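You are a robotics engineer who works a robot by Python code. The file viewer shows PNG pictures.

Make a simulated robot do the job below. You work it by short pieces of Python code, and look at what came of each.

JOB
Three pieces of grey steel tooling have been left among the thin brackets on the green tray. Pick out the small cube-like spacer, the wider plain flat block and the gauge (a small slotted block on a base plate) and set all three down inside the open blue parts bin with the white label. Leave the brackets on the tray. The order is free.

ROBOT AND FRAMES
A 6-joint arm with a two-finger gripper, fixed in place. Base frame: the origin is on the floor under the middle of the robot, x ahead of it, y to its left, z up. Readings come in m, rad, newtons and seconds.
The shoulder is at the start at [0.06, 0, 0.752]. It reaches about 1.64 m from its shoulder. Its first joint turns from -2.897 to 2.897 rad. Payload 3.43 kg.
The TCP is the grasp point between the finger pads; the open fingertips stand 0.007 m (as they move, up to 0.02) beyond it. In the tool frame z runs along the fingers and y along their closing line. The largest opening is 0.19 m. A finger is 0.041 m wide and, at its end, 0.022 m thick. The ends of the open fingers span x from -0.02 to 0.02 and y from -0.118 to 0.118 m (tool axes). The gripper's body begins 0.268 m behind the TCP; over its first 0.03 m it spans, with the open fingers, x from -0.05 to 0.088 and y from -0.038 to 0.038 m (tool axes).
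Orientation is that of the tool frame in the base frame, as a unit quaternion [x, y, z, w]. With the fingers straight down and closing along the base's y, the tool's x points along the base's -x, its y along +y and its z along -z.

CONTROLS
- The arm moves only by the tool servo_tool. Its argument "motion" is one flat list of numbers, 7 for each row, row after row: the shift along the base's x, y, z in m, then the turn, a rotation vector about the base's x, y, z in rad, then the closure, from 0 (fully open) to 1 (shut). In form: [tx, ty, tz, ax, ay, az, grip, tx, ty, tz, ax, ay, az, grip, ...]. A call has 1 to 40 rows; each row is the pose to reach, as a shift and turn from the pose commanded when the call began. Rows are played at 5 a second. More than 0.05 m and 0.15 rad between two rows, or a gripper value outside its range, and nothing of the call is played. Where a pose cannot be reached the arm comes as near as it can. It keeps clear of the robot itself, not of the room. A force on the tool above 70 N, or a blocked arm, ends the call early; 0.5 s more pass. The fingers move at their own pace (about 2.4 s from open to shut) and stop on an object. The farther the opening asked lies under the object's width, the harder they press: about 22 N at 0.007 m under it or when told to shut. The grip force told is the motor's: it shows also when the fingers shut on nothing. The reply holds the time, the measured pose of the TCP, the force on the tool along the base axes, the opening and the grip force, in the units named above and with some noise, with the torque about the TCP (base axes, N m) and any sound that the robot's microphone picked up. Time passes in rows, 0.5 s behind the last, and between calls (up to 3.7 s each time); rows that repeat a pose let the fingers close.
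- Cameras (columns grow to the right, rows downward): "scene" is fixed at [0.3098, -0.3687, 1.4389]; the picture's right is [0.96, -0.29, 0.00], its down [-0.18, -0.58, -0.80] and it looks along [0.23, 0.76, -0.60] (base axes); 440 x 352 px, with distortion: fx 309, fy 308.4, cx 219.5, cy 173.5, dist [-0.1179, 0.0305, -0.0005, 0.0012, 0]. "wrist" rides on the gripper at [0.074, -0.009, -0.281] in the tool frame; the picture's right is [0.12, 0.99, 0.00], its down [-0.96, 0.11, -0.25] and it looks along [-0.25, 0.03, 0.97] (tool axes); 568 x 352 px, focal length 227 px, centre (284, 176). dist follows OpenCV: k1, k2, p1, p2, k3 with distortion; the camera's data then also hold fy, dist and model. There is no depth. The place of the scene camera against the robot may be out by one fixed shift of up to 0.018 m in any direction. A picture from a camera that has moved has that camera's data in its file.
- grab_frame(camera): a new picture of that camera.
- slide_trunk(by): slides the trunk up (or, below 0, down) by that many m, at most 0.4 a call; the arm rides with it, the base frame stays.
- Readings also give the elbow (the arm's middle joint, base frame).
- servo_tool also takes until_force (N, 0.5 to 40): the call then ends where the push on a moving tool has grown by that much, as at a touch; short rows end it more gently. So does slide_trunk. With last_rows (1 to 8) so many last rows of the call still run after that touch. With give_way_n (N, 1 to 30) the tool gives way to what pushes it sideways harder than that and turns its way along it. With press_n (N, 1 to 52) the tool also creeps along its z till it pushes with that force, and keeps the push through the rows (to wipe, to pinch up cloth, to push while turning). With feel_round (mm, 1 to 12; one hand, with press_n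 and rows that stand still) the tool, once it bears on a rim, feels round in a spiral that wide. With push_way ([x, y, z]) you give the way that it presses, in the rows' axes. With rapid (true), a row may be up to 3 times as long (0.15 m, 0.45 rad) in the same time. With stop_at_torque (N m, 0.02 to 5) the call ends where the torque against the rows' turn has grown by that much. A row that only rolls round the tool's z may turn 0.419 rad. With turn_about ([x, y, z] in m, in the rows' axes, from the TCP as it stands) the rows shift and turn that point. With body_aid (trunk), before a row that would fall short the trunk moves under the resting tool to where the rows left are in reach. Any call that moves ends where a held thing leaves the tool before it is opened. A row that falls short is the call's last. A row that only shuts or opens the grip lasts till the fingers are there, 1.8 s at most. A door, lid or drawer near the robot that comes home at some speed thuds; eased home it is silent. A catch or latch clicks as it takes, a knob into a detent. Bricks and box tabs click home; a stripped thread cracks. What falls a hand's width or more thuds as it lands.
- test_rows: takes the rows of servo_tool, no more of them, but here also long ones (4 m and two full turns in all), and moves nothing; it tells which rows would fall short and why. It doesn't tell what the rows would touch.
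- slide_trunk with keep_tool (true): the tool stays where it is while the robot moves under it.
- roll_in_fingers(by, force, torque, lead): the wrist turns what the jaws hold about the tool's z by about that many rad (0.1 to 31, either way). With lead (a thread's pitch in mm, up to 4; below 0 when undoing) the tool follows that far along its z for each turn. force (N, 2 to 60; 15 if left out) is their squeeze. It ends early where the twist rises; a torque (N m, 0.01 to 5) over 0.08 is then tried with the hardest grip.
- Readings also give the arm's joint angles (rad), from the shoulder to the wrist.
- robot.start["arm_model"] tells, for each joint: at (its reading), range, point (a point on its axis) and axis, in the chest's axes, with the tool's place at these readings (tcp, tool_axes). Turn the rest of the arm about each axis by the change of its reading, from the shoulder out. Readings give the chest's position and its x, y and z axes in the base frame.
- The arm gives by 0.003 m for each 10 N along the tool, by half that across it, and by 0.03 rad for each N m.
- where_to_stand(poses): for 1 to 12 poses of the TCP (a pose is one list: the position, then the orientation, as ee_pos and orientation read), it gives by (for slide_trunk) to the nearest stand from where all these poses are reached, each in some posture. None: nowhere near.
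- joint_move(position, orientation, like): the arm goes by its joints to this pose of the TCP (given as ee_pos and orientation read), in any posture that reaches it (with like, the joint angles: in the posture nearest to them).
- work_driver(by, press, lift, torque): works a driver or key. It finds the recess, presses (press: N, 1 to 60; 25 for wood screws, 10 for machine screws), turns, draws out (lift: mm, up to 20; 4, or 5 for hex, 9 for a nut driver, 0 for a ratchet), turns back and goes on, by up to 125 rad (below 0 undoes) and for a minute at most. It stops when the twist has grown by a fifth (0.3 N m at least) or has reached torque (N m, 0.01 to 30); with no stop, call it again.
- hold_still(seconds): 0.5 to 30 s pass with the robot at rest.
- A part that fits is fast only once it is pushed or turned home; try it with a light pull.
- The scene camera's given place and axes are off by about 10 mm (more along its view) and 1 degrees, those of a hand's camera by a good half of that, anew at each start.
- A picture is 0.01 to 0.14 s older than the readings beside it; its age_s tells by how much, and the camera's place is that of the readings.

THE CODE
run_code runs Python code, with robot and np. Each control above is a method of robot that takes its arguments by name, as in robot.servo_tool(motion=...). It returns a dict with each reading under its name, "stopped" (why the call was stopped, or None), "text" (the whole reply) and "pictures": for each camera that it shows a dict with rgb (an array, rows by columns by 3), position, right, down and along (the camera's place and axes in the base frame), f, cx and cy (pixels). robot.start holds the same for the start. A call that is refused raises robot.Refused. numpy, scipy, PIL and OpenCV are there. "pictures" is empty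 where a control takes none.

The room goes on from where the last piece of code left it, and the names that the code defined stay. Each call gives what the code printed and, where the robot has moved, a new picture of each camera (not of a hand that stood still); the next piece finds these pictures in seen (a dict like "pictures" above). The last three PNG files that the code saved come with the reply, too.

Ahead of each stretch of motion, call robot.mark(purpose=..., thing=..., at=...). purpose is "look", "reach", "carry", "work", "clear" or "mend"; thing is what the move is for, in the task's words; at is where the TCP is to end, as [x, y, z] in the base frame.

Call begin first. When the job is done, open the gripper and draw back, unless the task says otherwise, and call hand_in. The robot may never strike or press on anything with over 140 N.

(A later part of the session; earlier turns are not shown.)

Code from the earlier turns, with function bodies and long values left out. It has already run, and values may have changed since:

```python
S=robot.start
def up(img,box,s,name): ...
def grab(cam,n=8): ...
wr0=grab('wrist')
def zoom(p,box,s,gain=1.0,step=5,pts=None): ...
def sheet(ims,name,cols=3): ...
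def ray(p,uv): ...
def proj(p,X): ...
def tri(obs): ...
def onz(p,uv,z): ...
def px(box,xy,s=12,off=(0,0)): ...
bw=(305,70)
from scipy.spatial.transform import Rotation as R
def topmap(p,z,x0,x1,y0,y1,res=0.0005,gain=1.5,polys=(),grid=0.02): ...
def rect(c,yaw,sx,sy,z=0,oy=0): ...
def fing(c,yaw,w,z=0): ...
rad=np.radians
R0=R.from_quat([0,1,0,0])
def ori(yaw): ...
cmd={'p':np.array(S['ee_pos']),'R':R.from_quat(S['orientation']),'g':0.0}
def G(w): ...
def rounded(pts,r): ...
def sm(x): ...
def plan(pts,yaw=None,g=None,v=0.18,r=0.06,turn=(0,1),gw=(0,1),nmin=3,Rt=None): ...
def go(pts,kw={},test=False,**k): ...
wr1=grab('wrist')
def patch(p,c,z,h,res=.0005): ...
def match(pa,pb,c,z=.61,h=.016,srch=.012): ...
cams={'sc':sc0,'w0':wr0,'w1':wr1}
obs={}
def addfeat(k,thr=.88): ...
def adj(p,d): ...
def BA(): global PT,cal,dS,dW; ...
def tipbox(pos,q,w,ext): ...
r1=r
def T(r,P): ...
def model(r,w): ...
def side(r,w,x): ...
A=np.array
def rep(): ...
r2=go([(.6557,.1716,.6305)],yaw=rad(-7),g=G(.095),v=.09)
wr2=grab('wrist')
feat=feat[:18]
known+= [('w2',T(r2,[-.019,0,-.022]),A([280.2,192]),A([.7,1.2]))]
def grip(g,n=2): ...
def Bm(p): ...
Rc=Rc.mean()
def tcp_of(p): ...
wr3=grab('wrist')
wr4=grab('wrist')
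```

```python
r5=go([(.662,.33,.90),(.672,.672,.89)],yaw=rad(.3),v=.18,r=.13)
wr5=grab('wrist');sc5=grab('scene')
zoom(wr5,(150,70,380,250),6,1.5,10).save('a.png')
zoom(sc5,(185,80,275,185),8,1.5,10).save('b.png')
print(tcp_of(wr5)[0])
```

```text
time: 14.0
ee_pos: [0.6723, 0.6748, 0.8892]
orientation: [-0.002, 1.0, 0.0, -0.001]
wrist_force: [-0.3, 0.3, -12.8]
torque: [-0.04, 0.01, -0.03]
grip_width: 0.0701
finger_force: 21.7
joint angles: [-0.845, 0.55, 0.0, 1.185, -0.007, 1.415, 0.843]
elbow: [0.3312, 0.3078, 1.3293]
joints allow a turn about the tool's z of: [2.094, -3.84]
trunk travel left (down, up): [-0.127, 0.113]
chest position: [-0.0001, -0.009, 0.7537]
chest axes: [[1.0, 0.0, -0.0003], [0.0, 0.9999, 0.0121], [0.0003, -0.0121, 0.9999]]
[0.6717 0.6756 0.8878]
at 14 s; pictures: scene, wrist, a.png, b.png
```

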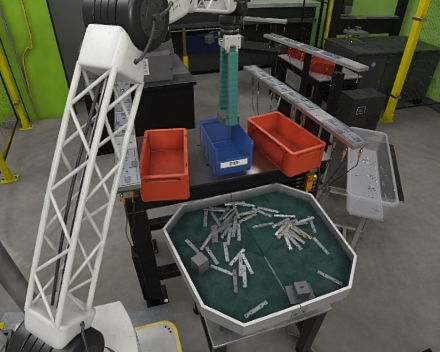

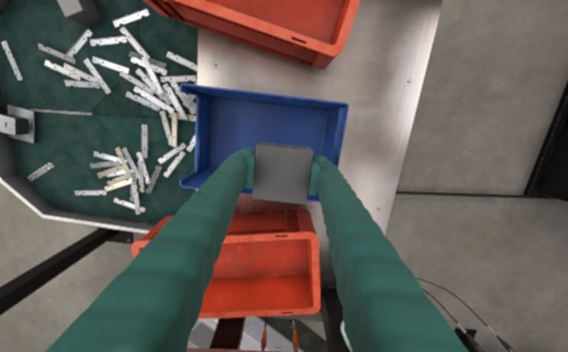

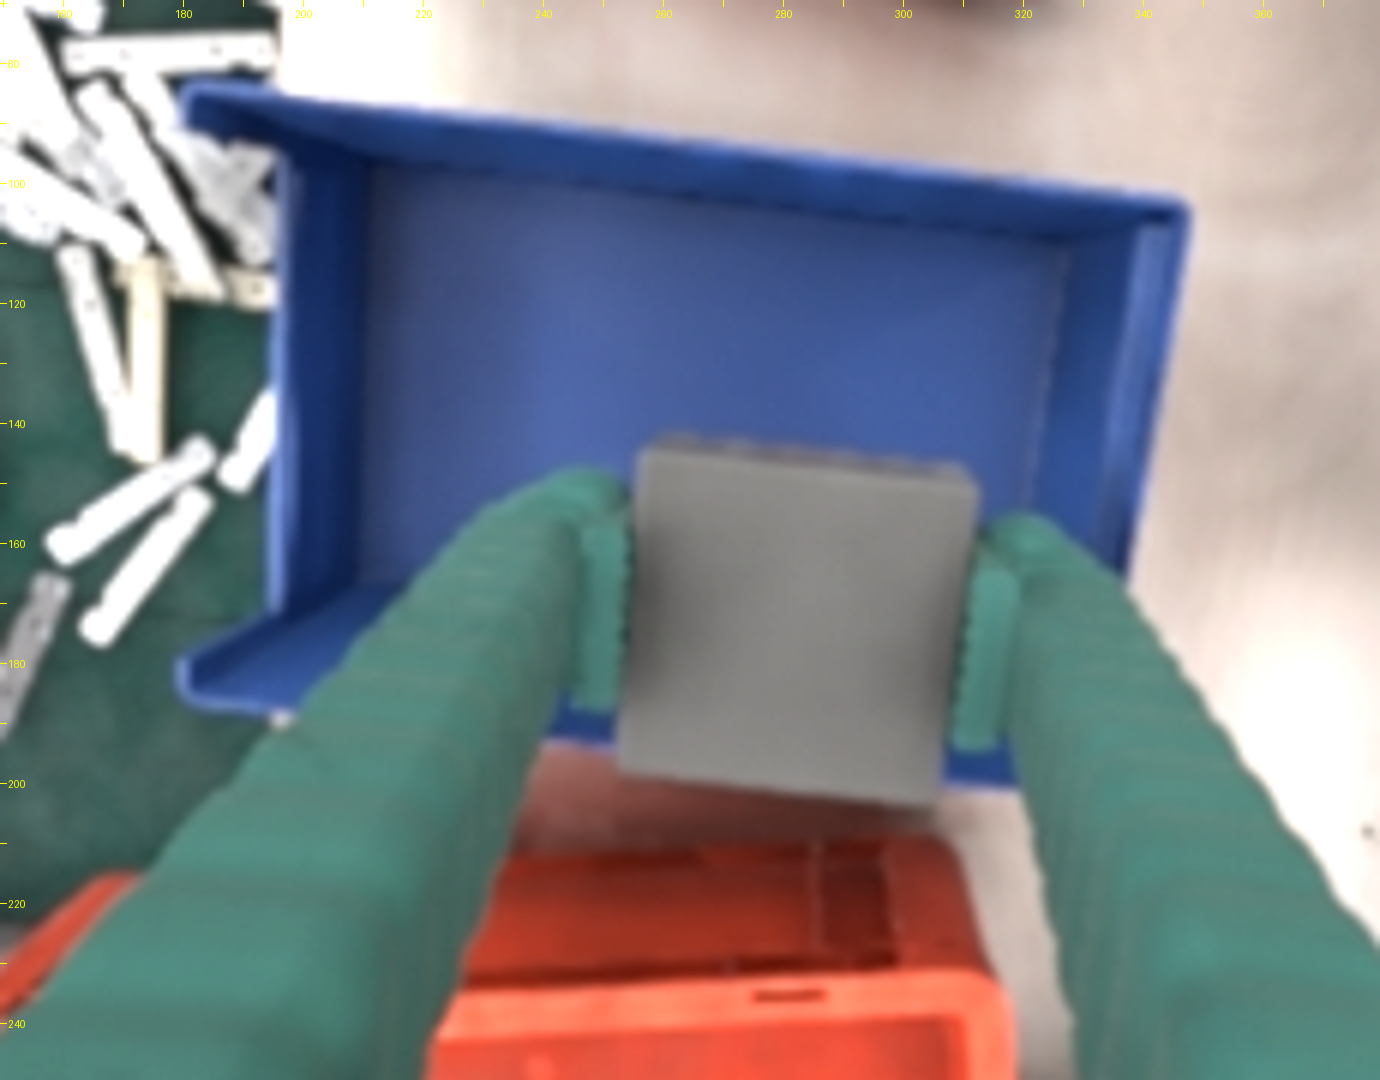

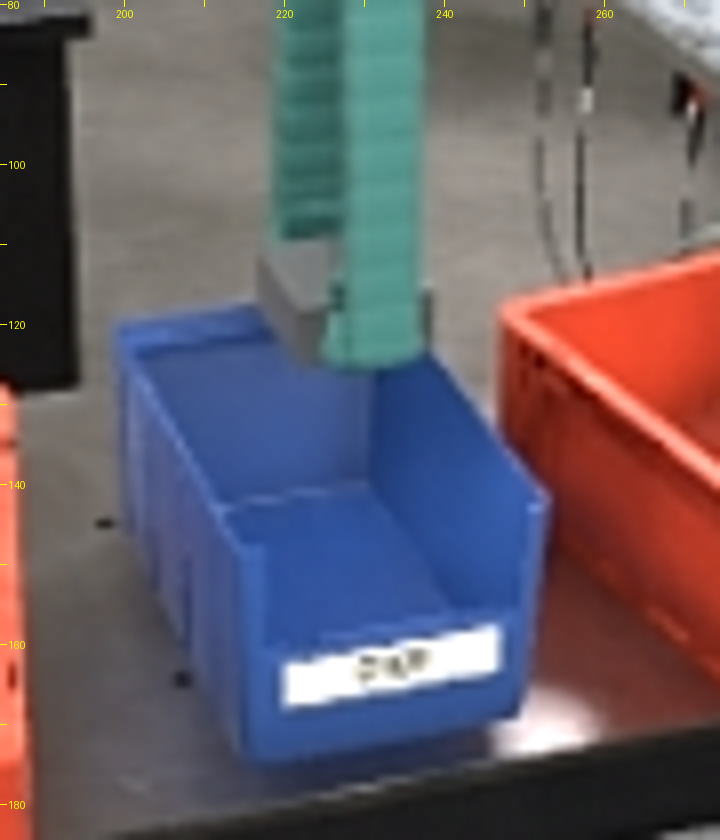

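```python
cams['w5']=wr5
q5=lambda q:px((150,70),q,6)
obs[('bin',0)]['w5']=q5((1191,202));obs[('bin',3)]['w5']=q5((184,84));obs[('bin',2)]['w5']=q5((178,702))
obs[('bin',7)]={'w0':px(bw,(1455,187),6,(840,0)),'w5':q5((1068,243))}
obs[('bin',8)]={'w0':px(bw,(972,128),6,(840,0)),'w5':q5((372,163))}
for k in[('bin',8)]: obs.pop(k)
obs[('scr',0)]={'w0':px((110,0),(873,272),4),'w5':(215,65)}
obs.pop(('scr',0))
BA();rep()
for k,v in PT.items():
    if k[0]=='bin':print(k,v)
c5=cal['w5'];zt=PT[('bin',0)][2]
for nm,q,z in[('floor near lowx',(372,163),.726),('floor near highx',(360,585),.726),('floor far lowx',(1068,243),.726),('floor far',(1025,500),.726),('ledge',(1140,228),zt),('ledge',(1100,520),zt),('rim highx outer',(980,790),zt),('rim highx outer',(570,752),zt),('rim lowx inner',(700,143),zt),('front wall top',(295,400),.79),('front tab',(185,660),zt),('front tab',(185,125),zt)]: print(nm,onz(c5,q5(q),z))
t5=tcp_of(wr5)[0]
print('block',[onz(c5,q5(q),t5[2]+.010) for q in[(640,447),(982,487),(938,808),(616,773)]])
for q in[(1385,487),(930,440),(972,128),(1455,187)]: print('w0 floor',onz(cal['w0'],px(bw,q,6,(840,0)),.726))
```

```text
rms 0.5371837289405335 dS [0.0033 0.0078 0.007  0.0049 0.0053 0.0013] dW [ 0.0021  0.0081 -0.0008  0.001  -0.0038  0.009 ] sd pt [0.0012 0.0011 0.0026]
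cube [0.4322 0.2187 0.6537] 0.0402 0.0395 115.5 25.8
block [0.656  0.1727 0.6381] 0.0701 0.0698 82.4 -7.1
gauge [0.6903 0.0381 0.6437] 0.0414 0.039 81.5 -8.7
bin [0.6481 0.6394 0.8424] 0.1462 0.2313 0.1 -89.9
brackets z [0.6062 0.6059 0.609  0.6074 0.6077 0.6063 0.606  0.6094 0.6081 0.6069
 0.6057 0.6059 0.6062 0.6073 0.607  0.607  0.6055 0.6089]
('bin', 0) [0.5747 0.7546 0.8399]
('bin', 1) [0.721  0.7555 0.8419]
('bin', 2) [0.7215 0.5236 0.8447]
('bin', 3) [0.5754 0.5238 0.843 ]
('bin', 4) [0.7131 0.7491 0.7263]
('bin', 5) [0.595  0.5185 0.7803]
('bin', 6) [0.6997 0.5184 0.7826]
('bin', 7) [0.5805 0.748  0.7278]
floor near lowx [0.5813 0.53   0.726 ]
floor near highx [0.7156 0.5309 0.726 ]
floor far lowx [0.5802 0.7483 0.726 ]
floor far [0.6621 0.7473 0.726 ]
ledge [0.5816 0.7441 0.8399]
ledge [0.6505 0.7462 0.8399]
rim highx outer [0.7235 0.7271 0.8399]
rim highx outer [0.7253 0.6212 0.8399]
rim lowx inner [0.5746 0.6403 0.8399]
front wall top [0.6496 0.5311 0.79  ]
front tab [0.712  0.523  0.8399]
front tab [0.5842 0.5226 0.8399]
block [array([0.6387, 0.6388, 0.8978]), array([0.6389, 0.708 , 0.8978]), array([0.7081, 0.7086, 0.8978]), array([0.7081, 0.6396, 0.8978])]
w0 floor [0.7129 0.7493 0.726 ]
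w0 floor [0.7151 0.5379 0.726 ]
w0 floor [0.5802 0.5357 0.726 ]
w0 floor [0.5806 0.7491 0.726 ]
at 14 s; pictures: none, as the robot has not moved
```

```python
r6=go([(.6715,.672,.766)],v=.11)
if not r6['stopped'] and abs(r6['wrist_force'][2]+12.7)<3:
    r6=go([(.6715,.672,.740)],v=.02,kw=dict(until_force=9))
wr6=grab('wrist');sc6=grab('scene')
sheet([zoom(wr6,(170,50,400,250),4,1.5,10),zoom(sc6,(185,90,275,185),8,1.5,10)],'a.png',2)
print(tcp_of(wr6)[0])
```

```text
time: 15.9
ee_pos: [0.6721, 0.6749, 0.7642]
orientation: [-0.002, 1.0, 0.0, -0.001]
wrist_force: [0.3, 1.2, -13.2]
torque: [0.0, 0.04, -0.02]
grip_width: 0.0701
finger_force: 21.9
joint angles: [-0.845, 0.581, 0.0, 1.372, -0.007, 1.197, 0.843]
elbow: [0.3419, 0.318, 1.3188]
joints allow a turn about the tool's z of: [2.094, -3.84]
trunk travel left (down, up): [-0.127, 0.113]
chest position: [-0.0001, -0.009, 0.7538]
chest axes: [[1.0, 0.0, -0.0004], [0.0, 0.9999, 0.0121], [0.0004, -0.0121, 0.9999]]
time: 18.1
ee_pos: [0.672, 0.6743, 0.7458]
orientation: [-0.002, 1.0, 0.0, -0.001]
wrist_force: [0.4, 0.1, -9.8]
torque: [-0.04, -0.01, -0.05]
grip_width: 0.0701
finger_force: 22.1
joint angles: [-0.845, 0.59, 0.0, 1.391, -0.009, 1.169, 0.843]
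elbow: [0.3468, 0.3264, 1.3146]
joints allow a turn about the tool's z of: [2.094, -3.84]
trunk travel left (down, up): [-0.127, 0.113]
chest position: [-0.0001, -0.0091, 0.7536]
chest axes: [[1.0, 0.0001, -0.0003], [-0.0001, 0.9999, 0.0122], [0.0003, -0.0122, 0.9999]]
stopped in row 9: the force on the tool changed by as much as was asked; the commanded pose now lies on the row's line, as far along as the tool got
[0.6707 0.6754 0.7456]
at 18 s; pictures: scene, wrist, a.png
```

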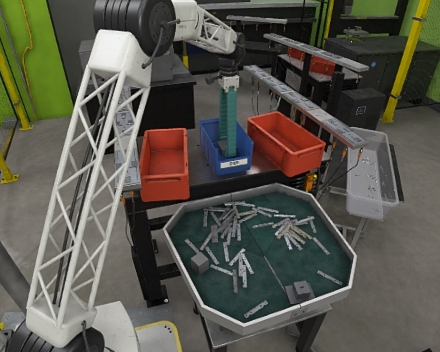

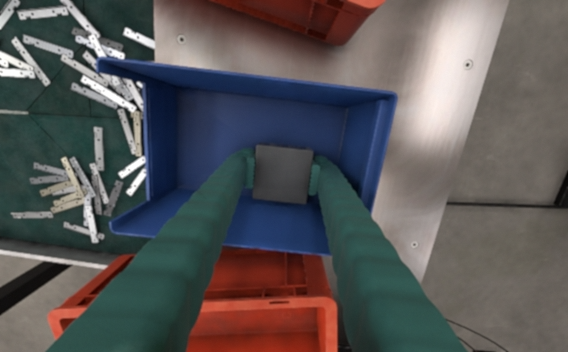

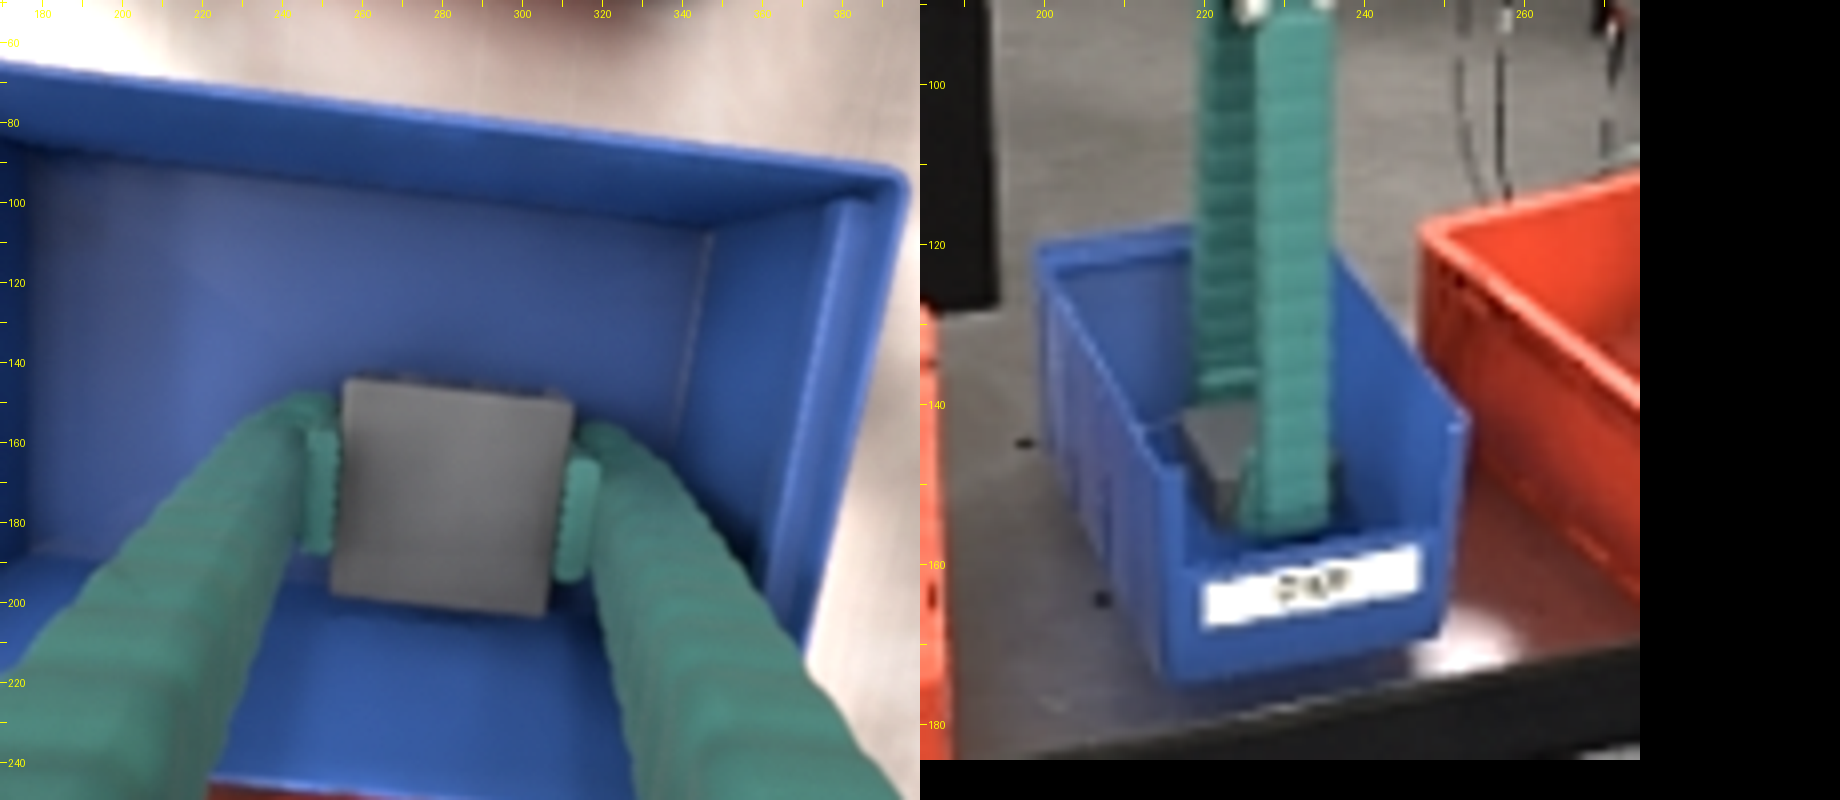

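```python
cmd['p']=A([.6715,.672,.7465])
print('red bin corner',tri([(cal['sc'],px((130,90),(290,420),5)),(cal['w0'],px((110,0),(730,55),4))]))
W=[(.6715,.672,.90),(.57,.44,.90),(.4322,.2165,.79),(.4322,.2165,.705)]
go(W,yaw=rad(25.6),test=True)
robot.mark(purpose='clear',thing='wider plain flat block',at=[.6715,.672,.90])
r=grip(G(.082),2)
if r['grip_width']>.078:
    robot.mark(purpose='reach',thing='small cube-like spacer',at=[.4322,.2187,.634])
    r7=go(W,yaw=rad(25.6),g=G(.062),v=.22,r=[.05,.12,.06],turn=(.22,.92),gw=(.25,.8))
    wr7=grab('wrist');sc7=grab('scene')
    sheet([zoom(wr7,(200,90,370,240),5,1.6,10),zoom(sc7,(160,120,280,290),5,1.5,10)],'a.png',2)
    print(tcp_of(wr7)[0])
```

```text
red bin corner (array([0.4546, 0.4272, 0.8264]), np.float64(0.000606738577454682))
28 every row is in reach
time: 19.1
ee_pos: [0.6724, 0.6744, 0.7453]
orientation: [-0.002, 1.0, 0.0, -0.001]
wrist_force: [-0.9, 0.8, 0.3]
mean force: [-0.33, -0.15, -1.95]
torque: [0.0, 0.02, 0.0]
grip_width: 0.0816
finger_force: 0.0
joint angles: [-0.845, 0.592, 0.0, 1.393, -0.007, 1.168, 0.843]
elbow: [0.3468, 0.3264, 1.3146]
joints allow a turn about the tool's z of: [2.094, -3.84]
trunk travel left (down, up): [-0.127, 0.113]
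chest position: [-0.0002, -0.0093, 0.7538]
chest axes: [[1.0, 0.0, -0.0001], [0.0, 0.9999, 0.0125], [0.0001, -0.0125, 0.9999]]
time: 24.0
ee_pos: [0.4333, 0.2191, 0.7041]
orientation: [-0.219, 0.976, -0.001, -0.002]
wrist_force: [0.6, 0.0, 0.1]
torque: [0.01, 0.04, -0.01]
grip_width: 0.0638
finger_force: 0.0
joint angles: [-0.56, 0.017, 0.0, 2.379, -0.017, 0.756, 0.129]
elbow: [0.1085, 0.0314, 1.4593]
joints allow a turn about the tool's z of: [2.793, -2.967]
trunk travel left (down, up): [-0.127, 0.113]
chest position: [-0.0003, -0.0094, 0.7537]
chest axes: [[1.0, 0.0, -0.0001], [0.0, 0.9999, 0.0127], [0.0001, -0.0127, 0.9999]]
[0.4329 0.2202 0.7023]
at 24 s; pictures: scene, wrist, a.png
```

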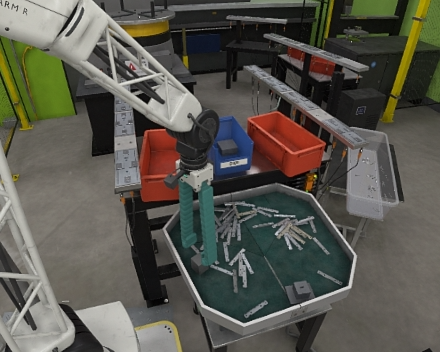

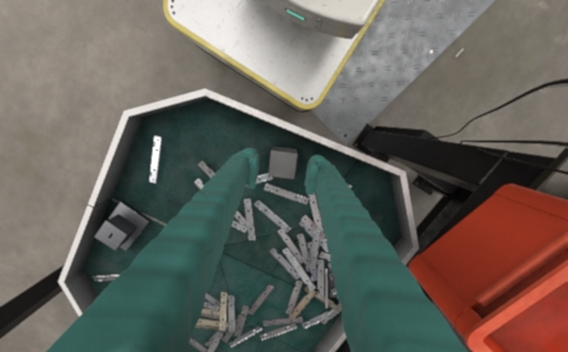

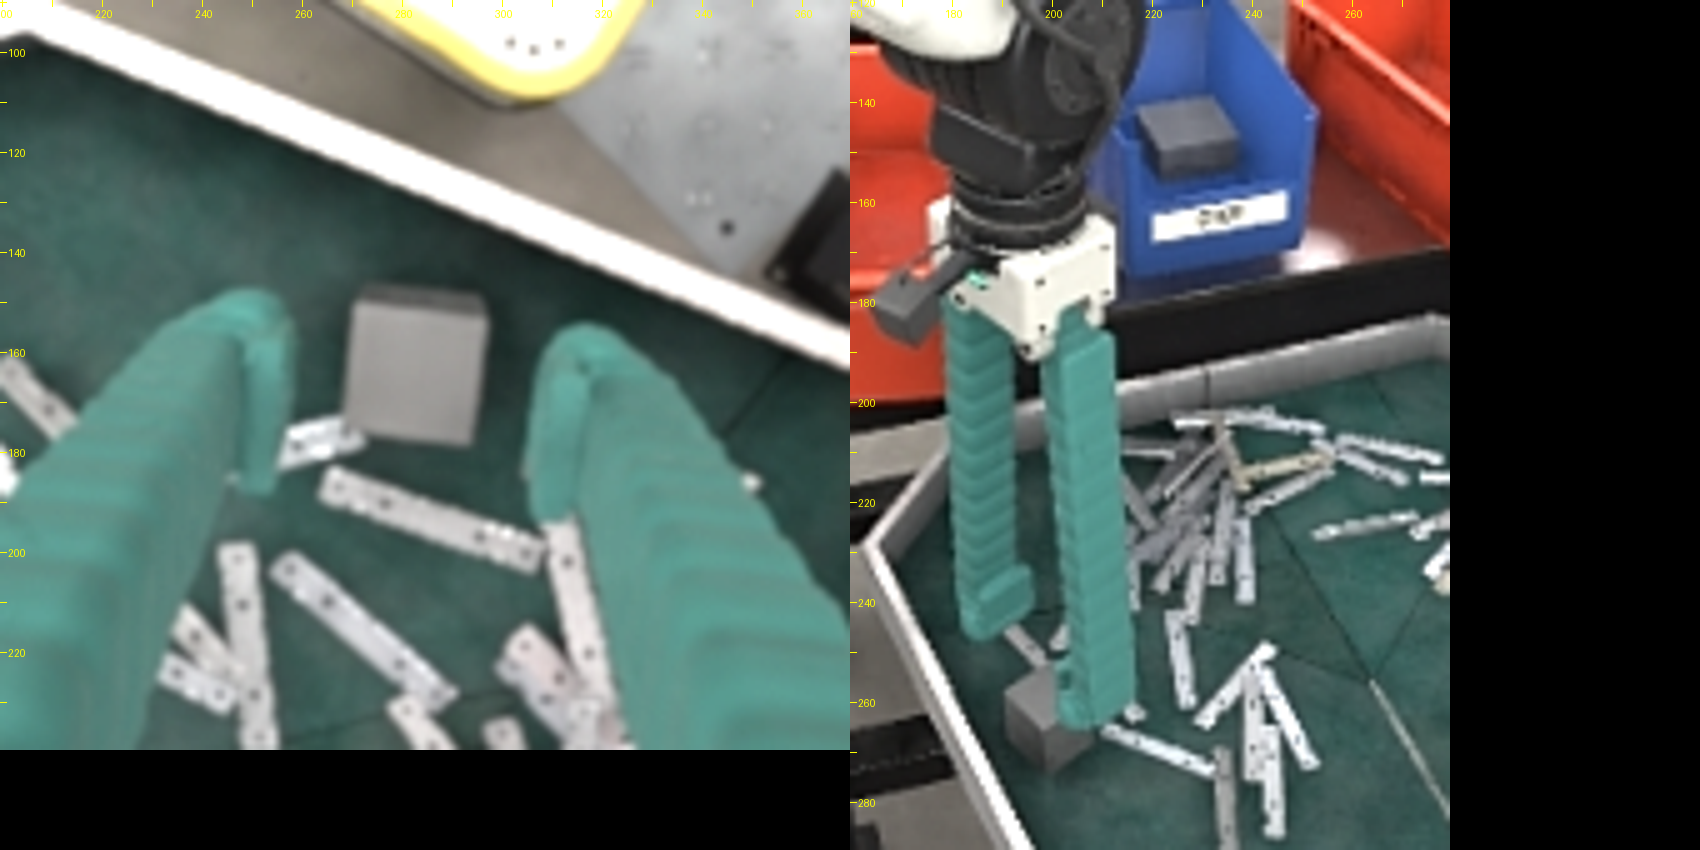

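```python
cams['w7']=wr7
for i,q in enumerate([(356,297),(489,311),(472,446),(340,431)]): obs[('cube',i)]['w7']=px((200,90),q,5)
addfeat('w7',.95)
BA();rep()
c=np.mean([PT[('cube',i)] for i in range(4)],0)
sheet([topmap(cal['w7'],z,.35,.53,.13,.31,.0003,polys=fing(c,rad(25.6),.064)) for z in(.606,.64,c[2])],'a.png')
```

```text
w7 0 0.98 [-4. -4.] | w7 1 0.98 [-5.5 -4. ] | w7 2 0.96 [-1.5 -3. ] | w7 3 0.91 [-4.5 -6. ] | w7 4 -0.09 [  0.5 -12. ] | w7 5 0.97 [-5. -5.] | w7 6 0.97 [-4. -5.] | w7 7 0.97 [-3.5 -5.5] | w7 8 0.21 [12. -6.] | w7 9 0.93 [-4.  -6.5] | w7 10 0.42 [ -7. -12.] | w7 11 0.64 [-5. 12.] | w7 12 0.44 [12.  11.5] | w7 13 0.93 [-6.  -5.5] | w7 14 0.72 [ 1.  -4.5] | w7 15 0.89 [-3. -5.] | w7 16 0.93 [-4.  -6.5] | w7 17 0.56 [-4.5 -5. ] | 
rms 0.5538905673395234 dS [0.0034 0.0066 0.0085 0.0035 0.0056 0.0005] dW [ 0.0025  0.0079 -0.0004 -0.0004 -0.0043  0.0088] sd pt [0.001  0.0009 0.0024]
cube [0.433  0.2186 0.6537] 0.0399 0.0407 115.6 25.0
block [0.6565 0.1727 0.6381] 0.07 0.0698 82.4 -7.1
gauge [0.6909 0.0383 0.644 ] 0.0414 0.039 81.5 -8.7
bin [0.6485 0.6396 0.8414] 0.1463 0.2317 0.1 -89.8
brackets z [0.606  0.6064 0.6097 0.6075 0.6077 0.6062 0.6064 0.6078 0.6075 0.6067
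 0.6059 0.6059 0.6062 0.607  0.6069 0.6065 0.605  0.6085]
at 24 s; pictures: a.png
```

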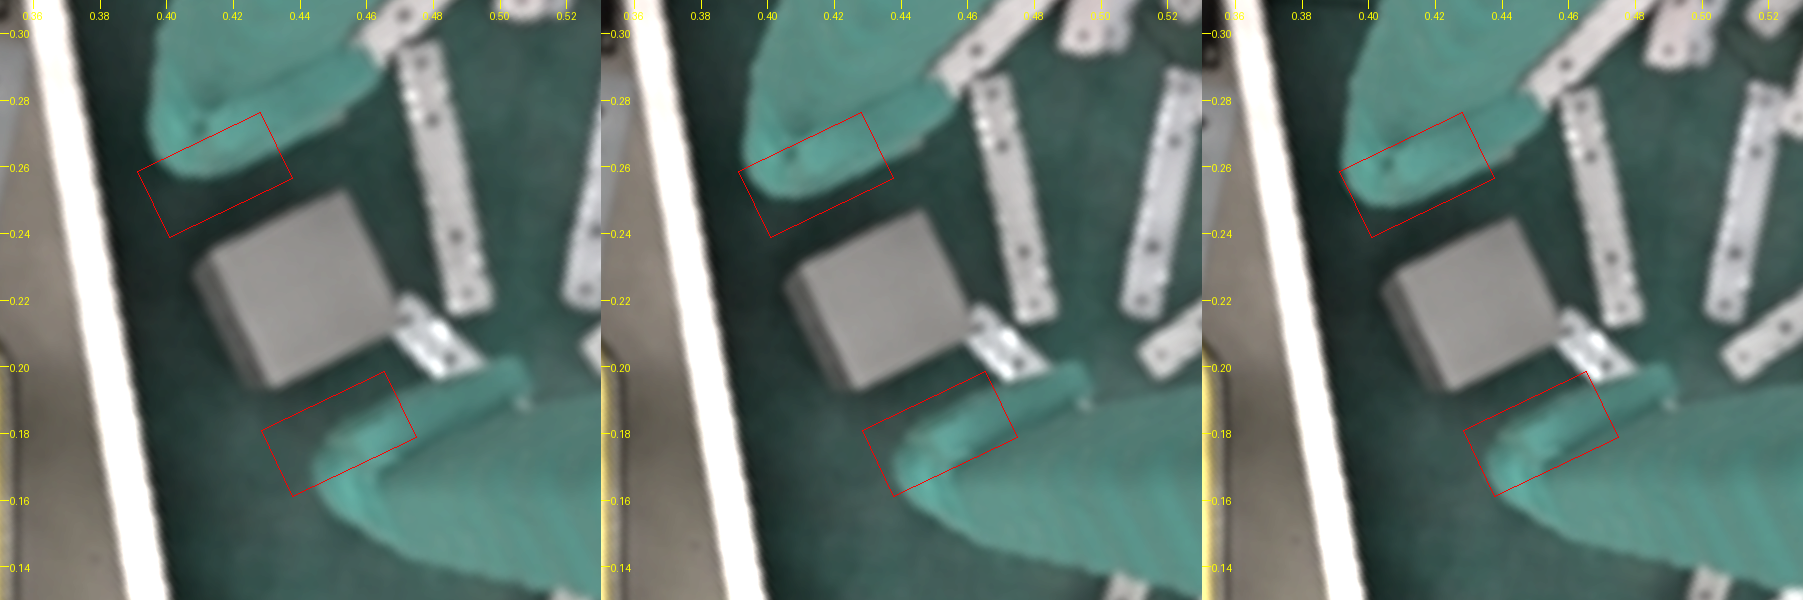

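```python
robot.mark(purpose='reach',thing='small cube-like spacer',at=[.433,.2186,.636])
r8=go([(.4325,.216,.638)],yaw=rad(25.5),v=.09)
if not r8['stopped'] and np.linalg.norm(r8['wrist_force'])<3:
    r8=grip(G(.02),2)
wr8=grab('wrist');sc8=grab('scene')
sheet([zoom(wr8,(200,90,370,240),5,1.6,10),zoom(sc8,(160,190,260,290),7,1.5,10)],'a.png',2)
print(tcp_of(wr8)[0])
```

```text
time: 25.5
ee_pos: [0.4334, 0.2185, 0.6371]
orientation: [-0.219, 0.976, -0.001, -0.002]
wrist_force: [-0.2, 1.1, -0.3]
torque: [0.0, -0.01, -0.01]
grip_width: 0.0638
finger_force: 0.1
joint angles: [-0.557, 0.105, 0.0, 2.461, -0.021, 0.588, 0.131]
elbow: [0.1629, 0.0639, 1.4531]
joints allow a turn about the tool's z of: [2.793, -2.967]
trunk travel left (down, up): [-0.127, 0.113]
chest position: [-0.0003, -0.0094, 0.7538]
chest axes: [[1.0, 0.0, 0.0], [0.0, 0.9999, 0.0127], [0.0, -0.0127, 0.9999]]
time: 26.8
ee_pos: [0.4339, 0.2184, 0.637]
orientation: [-0.221, 0.975, 0.0, -0.001]
wrist_force: [-1.9, -0.8, -0.3]
mean force: [-0.7, 0.18, 0.39]
torque: [0.0, -0.01, -0.04]
grip_width: 0.04
finger_force: 21.6
joint angles: [-0.553, 0.103, 0.0, 2.461, -0.016, 0.585, 0.12]
elbow: [0.1604, 0.0642, 1.4493]
joints allow a turn about the tool's z of: [2.793, -2.967]
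trunk travel left (down, up): [-0.127, 0.113]
chest position: [-0.0003, -0.0094, 0.7537]
chest axes: [[1.0, 0.0, 0.0], [0.0, 0.9999, 0.0127], [0.0, -0.0127, 0.9999]]
[0.4334 0.2183 0.6366]
at 27 s; pictures: scene, wrist, a.png
```

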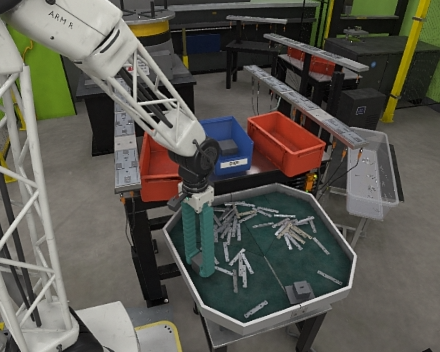

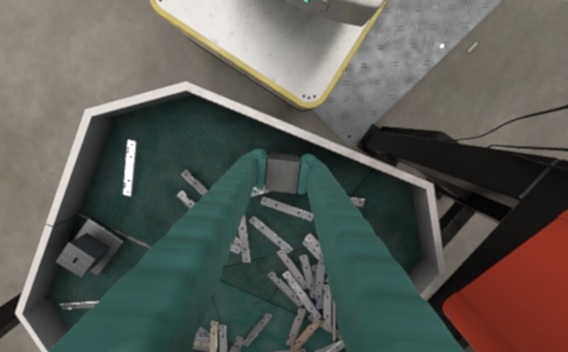

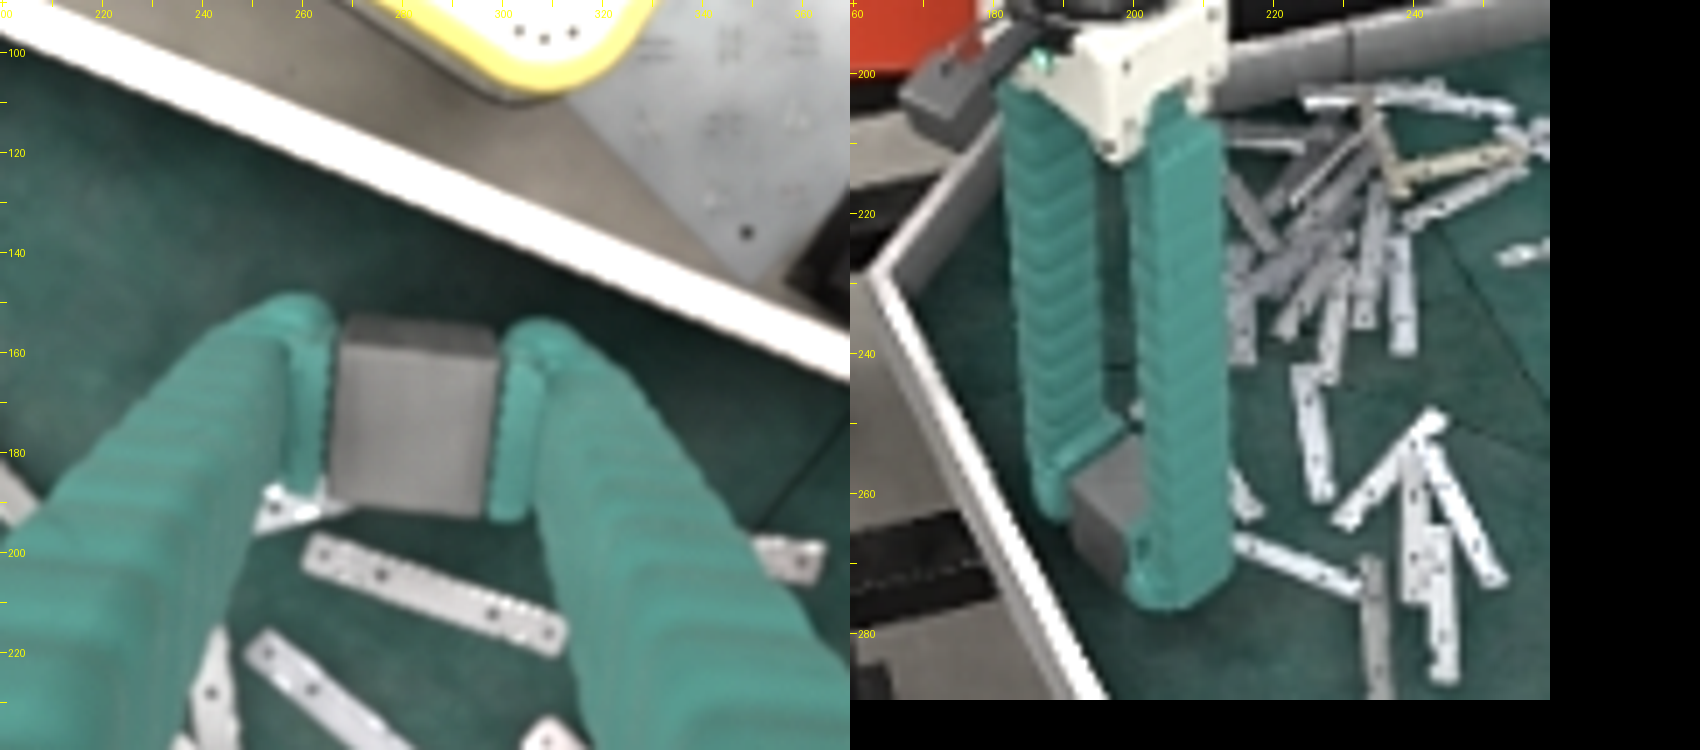

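```python
robot.mark(purpose='carry',thing='small cube-like spacer',at=[.612,.68,.754])
W=[(.4335,.218,.76),(.56,.43,.92),(.6115,.677,.895)]
r9=go(W,yaw=rad(.3),v=.2,r=[.07,.12],turn=(.12,.85))
wr9=grab('wrist');sc9=grab('scene')
zoom(wr9,(150,90,380,260),6,1.5,10).save('a.png')
t9=tcp_of(wr9)[0];print(t9)
c9=adj(wr9,dW)
sheet([topmap(c9,z,.55,.75,.50,.78,.0004,polys=fing(t9,0,.052)+[rect(t9,0,.04,.04)]) for z in(.724,.756,.841)],'b.png')
```

```text
time: 31.6
ee_pos: [0.6121, 0.6793, 0.8928]
orientation: [-0.001, 1.0, -0.003, -0.001]
wrist_force: [0.5, 0.3, -6.0]
torque: [0.0, 0.0, 0.02]
grip_width: 0.04
finger_force: 21.8
joint angles: [-0.901, 0.497, 0.0, 1.269, -0.009, 1.391, 0.901]
elbow: [0.2957, 0.2953, 1.348]
joints allow a turn about the tool's z of: [2.094, -3.84]
trunk travel left (down, up): [-0.127, 0.113]
chest position: [-0.0002, -0.0092, 0.7537]
chest axes: [[1.0, 0.0, -0.0002], [0.0, 0.9999, 0.0123], [0.0002, -0.0123, 0.9999]]
[0.6117 0.6806 0.8936]
at 32 s; pictures: scene, wrist, a.png, b.png
```

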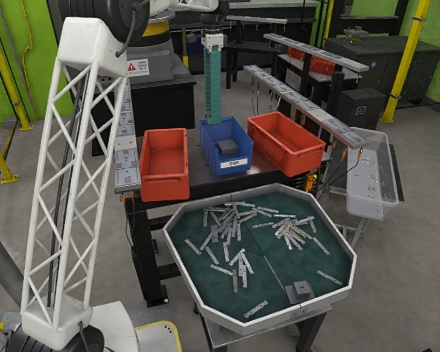

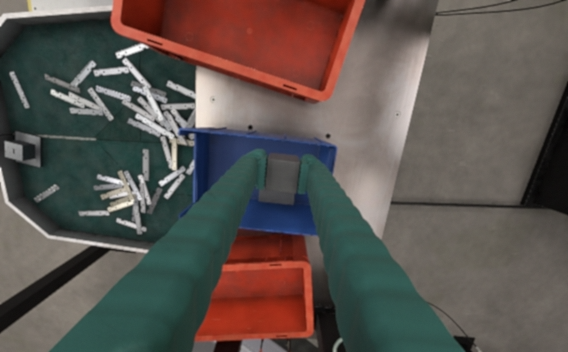

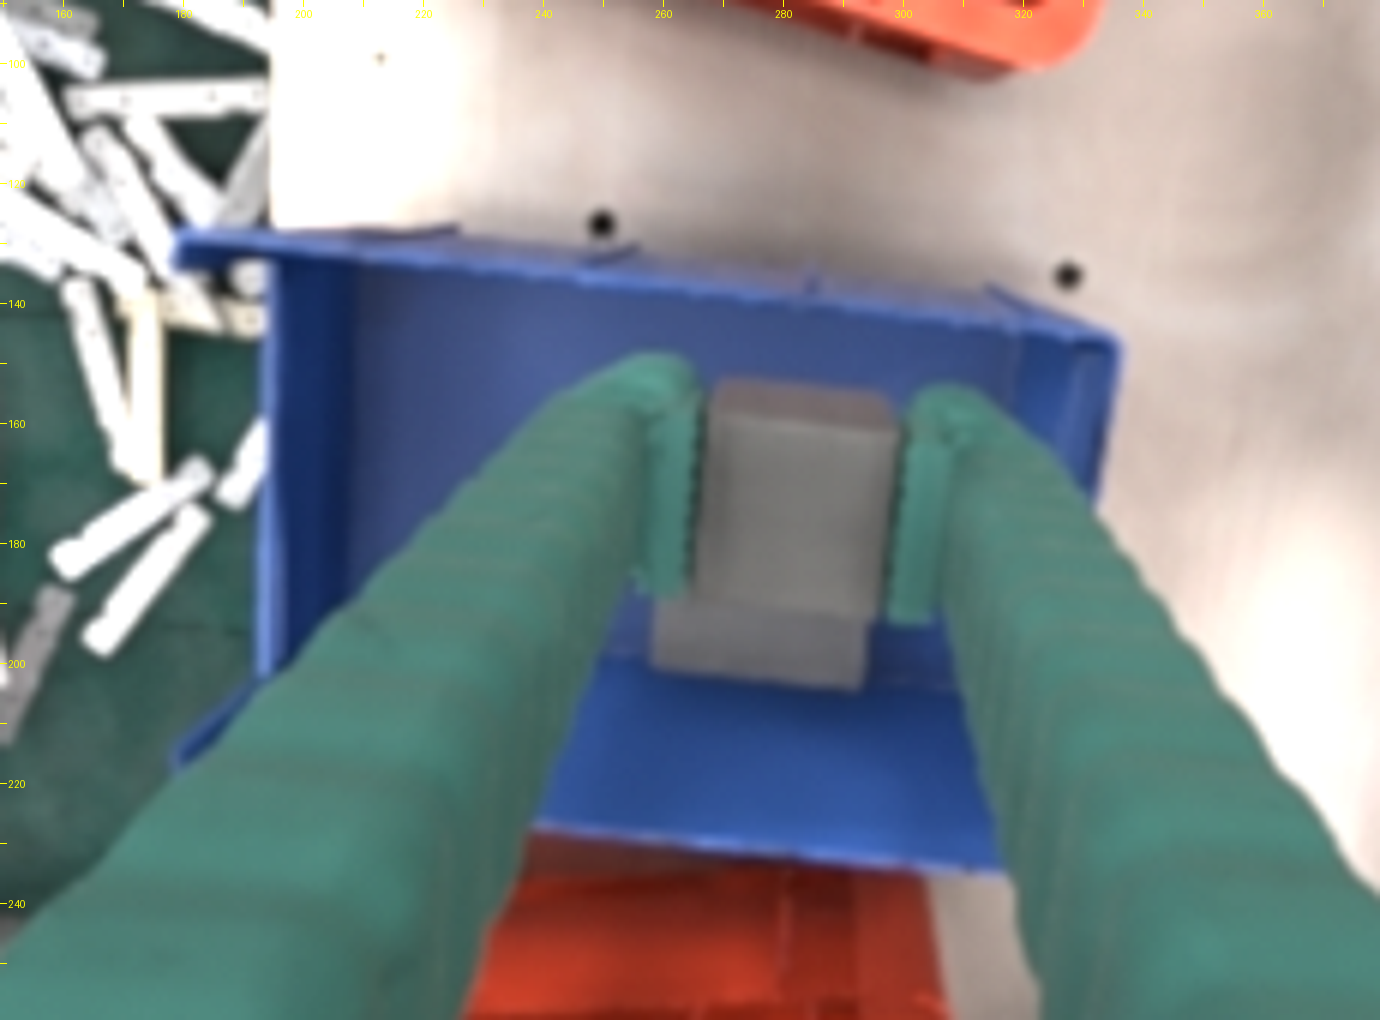

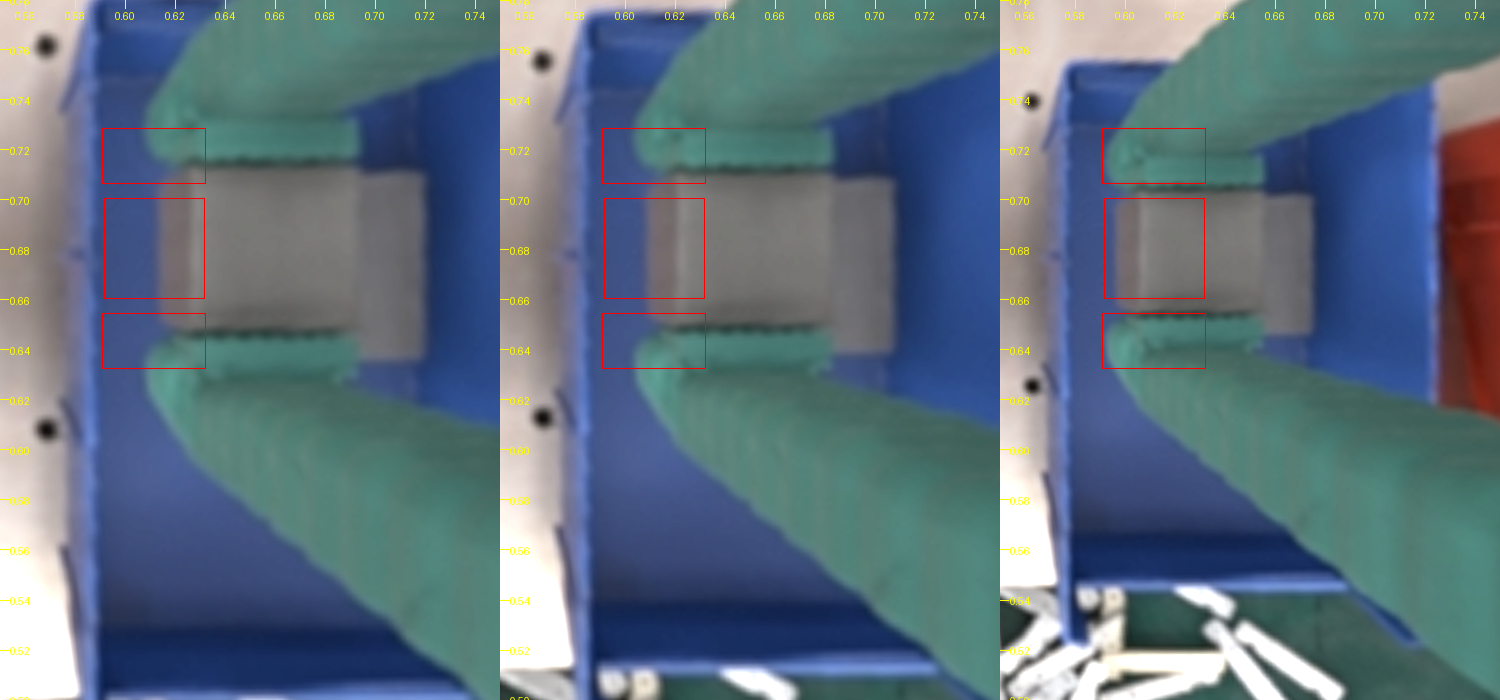

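```python
r10=go([(.6108,.677,.766)],v=.11)
if not r10['stopped'] and abs(r10['wrist_force'][2]+6)<3:
    r10=go([(.6108,.677,.748)],v=.02,kw=dict(until_force=6))
wr10=grab('wrist');sc10=grab('scene')
sheet([zoom(wr10,(170,70,400,270),4,1.5,10),zoom(sc10,(185,90,275,185),8,1.5,10)],'a.png',2)
print(tcp_of(wr10)[0])
```

```text
time: 33.5
ee_pos: [0.6095, 0.6803, 0.7654]
orientation: [-0.001, 1.0, -0.002, -0.001]
wrist_force: [0.4, -1.0, -5.6]
torque: [-0.02, 0.0, 0.0]
grip_width: 0.04
finger_force: 21.5
joint angles: [-0.901, 0.534, 0.0, 1.457, -0.009, 1.166, 0.904]
elbow: [0.308, 0.3151, 1.3375]
joints allow a turn about the tool's z of: [2.094, -3.84]
trunk travel left (down, up): [-0.127, 0.113]
chest position: [-0.0001, -0.0091, 0.7538]
chest axes: [[1.0, 0.0, -0.0002], [0.0, 0.9999, 0.0123], [0.0002, -0.0123, 0.9999]]
time: 35.3
ee_pos: [0.6113, 0.6805, 0.7541]
orientation: [0.0, 1.0, -0.002, 0.0]
wrist_force: [0.0, -0.6, -4.9]
torque: [0.05, 0.0, 0.01]
grip_width: 0.04
finger_force: 21.7
joint angles: [-0.901, 0.539, 0.0, 1.471, -0.009, 1.145, 0.904]
elbow: [0.3116, 0.3169, 1.3332]
joints allow a turn about the tool's z of: [2.094, -3.84]
trunk travel left (down, up): [-0.127, 0.113]
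chest position: [-0.0002, -0.0092, 0.7537]
chest axes: [[1.0, 0.0, -0.0001], [0.0, 0.9999, 0.0124], [0.0001, -0.0124, 0.9999]]
stopped in row 6: the force on the tool changed by as much as was asked; the commanded pose now lies on the row's line, as far along as the tool got
[0.6095 0.6796 0.7526]
at 35 s; pictures: scene, wrist, a.png
```

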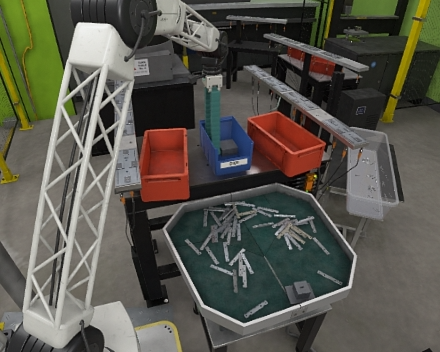

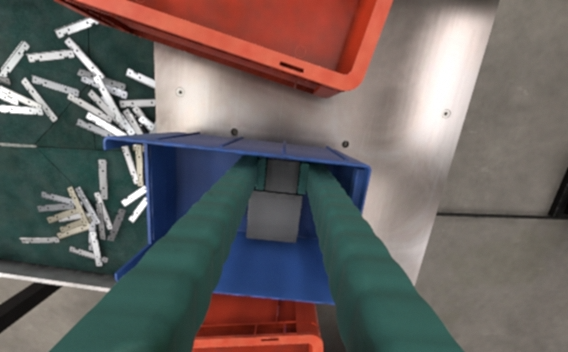

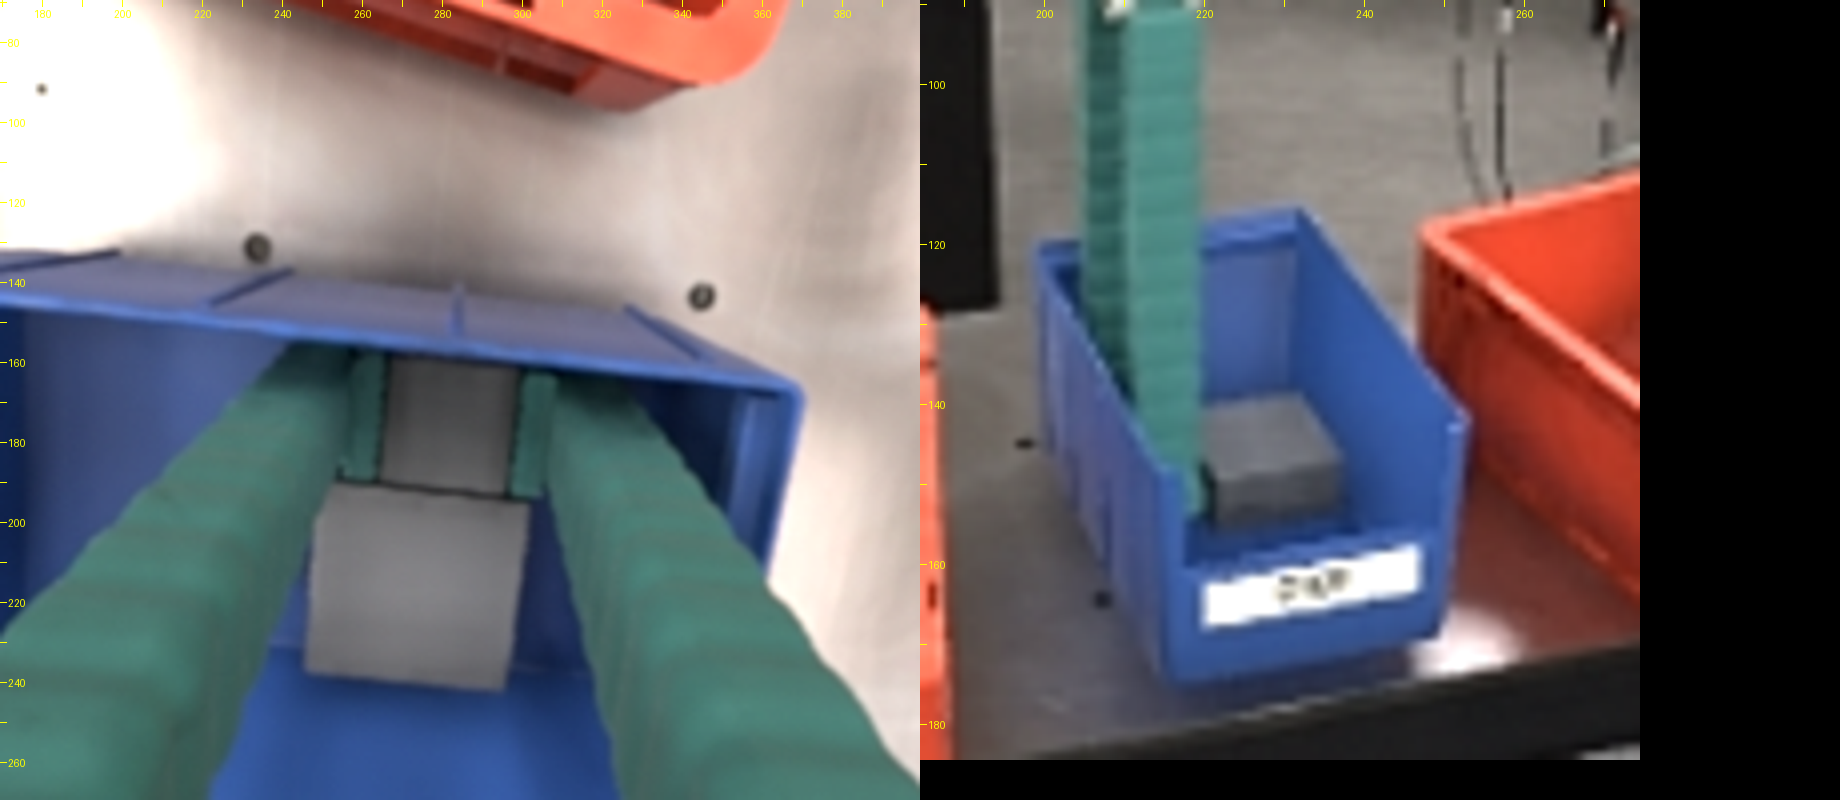

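```python
cmd['p']=A([.6108,.677,.7545])
W=[(.612,.677,.905),(.655,.42,.90),(.6905,.036,.78),(.6905,.036,.695)]
go(W,yaw=rad(81.4),test=True)
robot.mark(purpose='clear',thing='small cube-like spacer',at=[.612,.677,.90])
r=grip(G(.053),2)
if r['grip_width']>.048:
    robot.mark(purpose='reach',thing='gauge',at=[.6909,.0383,.636])
    r11=go(W,yaw=rad(81.4),g=G(.062),v=.22,r=[.045,.12,.06],turn=(.22,.9),gw=(.25,.4))
    wr11=grab('wrist');sc11=grab('scene')
    sheet([zoom(wr11,(210,100,360,230),6,1.6,10),zoom(sc11,(260,230,340,320),8,1.5,10)],'a.png',2)
    zoom(sc11,(185,100,275,185),8,1.5,10).save('b.png')
    print(tcp_of(wr11)[0])
```

```text
32 every row is in reach
time: 36.2
ee_pos: [0.6104, 0.6795, 0.7547]
orientation: [0.0, 1.0, 0.0, 0.0]
wrist_force: [-0.1, 0.5, 0.9]
mean force: [-0.05, 0.24, -0.54]
torque: [-0.01, -0.01, 0.02]
grip_width: 0.0531
finger_force: 0.1
joint angles: [-0.899, 0.539, 0.0, 1.475, -0.009, 1.141, 0.902]
elbow: [0.3105, 0.3158, 1.3371]
joints allow a turn about the tool's z of: [2.094, -3.84]
trunk travel left (down, up): [-0.127, 0.113]
chest position: [-0.0002, -0.0093, 0.7538]
chest axes: [[1.0, 0.0, -0.0001], [0.0, 0.9999, 0.0125], [0.0001, -0.0125, 0.9999]]
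time: 42.5
ee_pos: [0.6907, 0.0383, 0.6938]
orientation: [-0.651, 0.759, 0.0, 0.002]
wrist_force: [0.5, 0.0, -0.4]
torque: [-0.01, 0.0, -0.01]
grip_width: 0.0619
finger_force: 0.0
joint angles: [-0.08, 0.258, 0.0, 2.068, -0.014, 0.813, -1.326]
elbow: [0.2876, 0.0181, 1.4226]
joints allow a turn about the tool's z of: [4.363, -1.571]
trunk travel left (down, up): [-0.127, 0.113]
chest position: [-0.0002, -0.0095, 0.7537]
chest axes: [[1.0, 0.0, -0.0001], [0.0, 0.9999, 0.0128], [0.0001, -0.0128, 0.9999]]
[0.689  0.0366 0.6923]
at 43 s; pictures: scene, wrist, a.png, b.png
```

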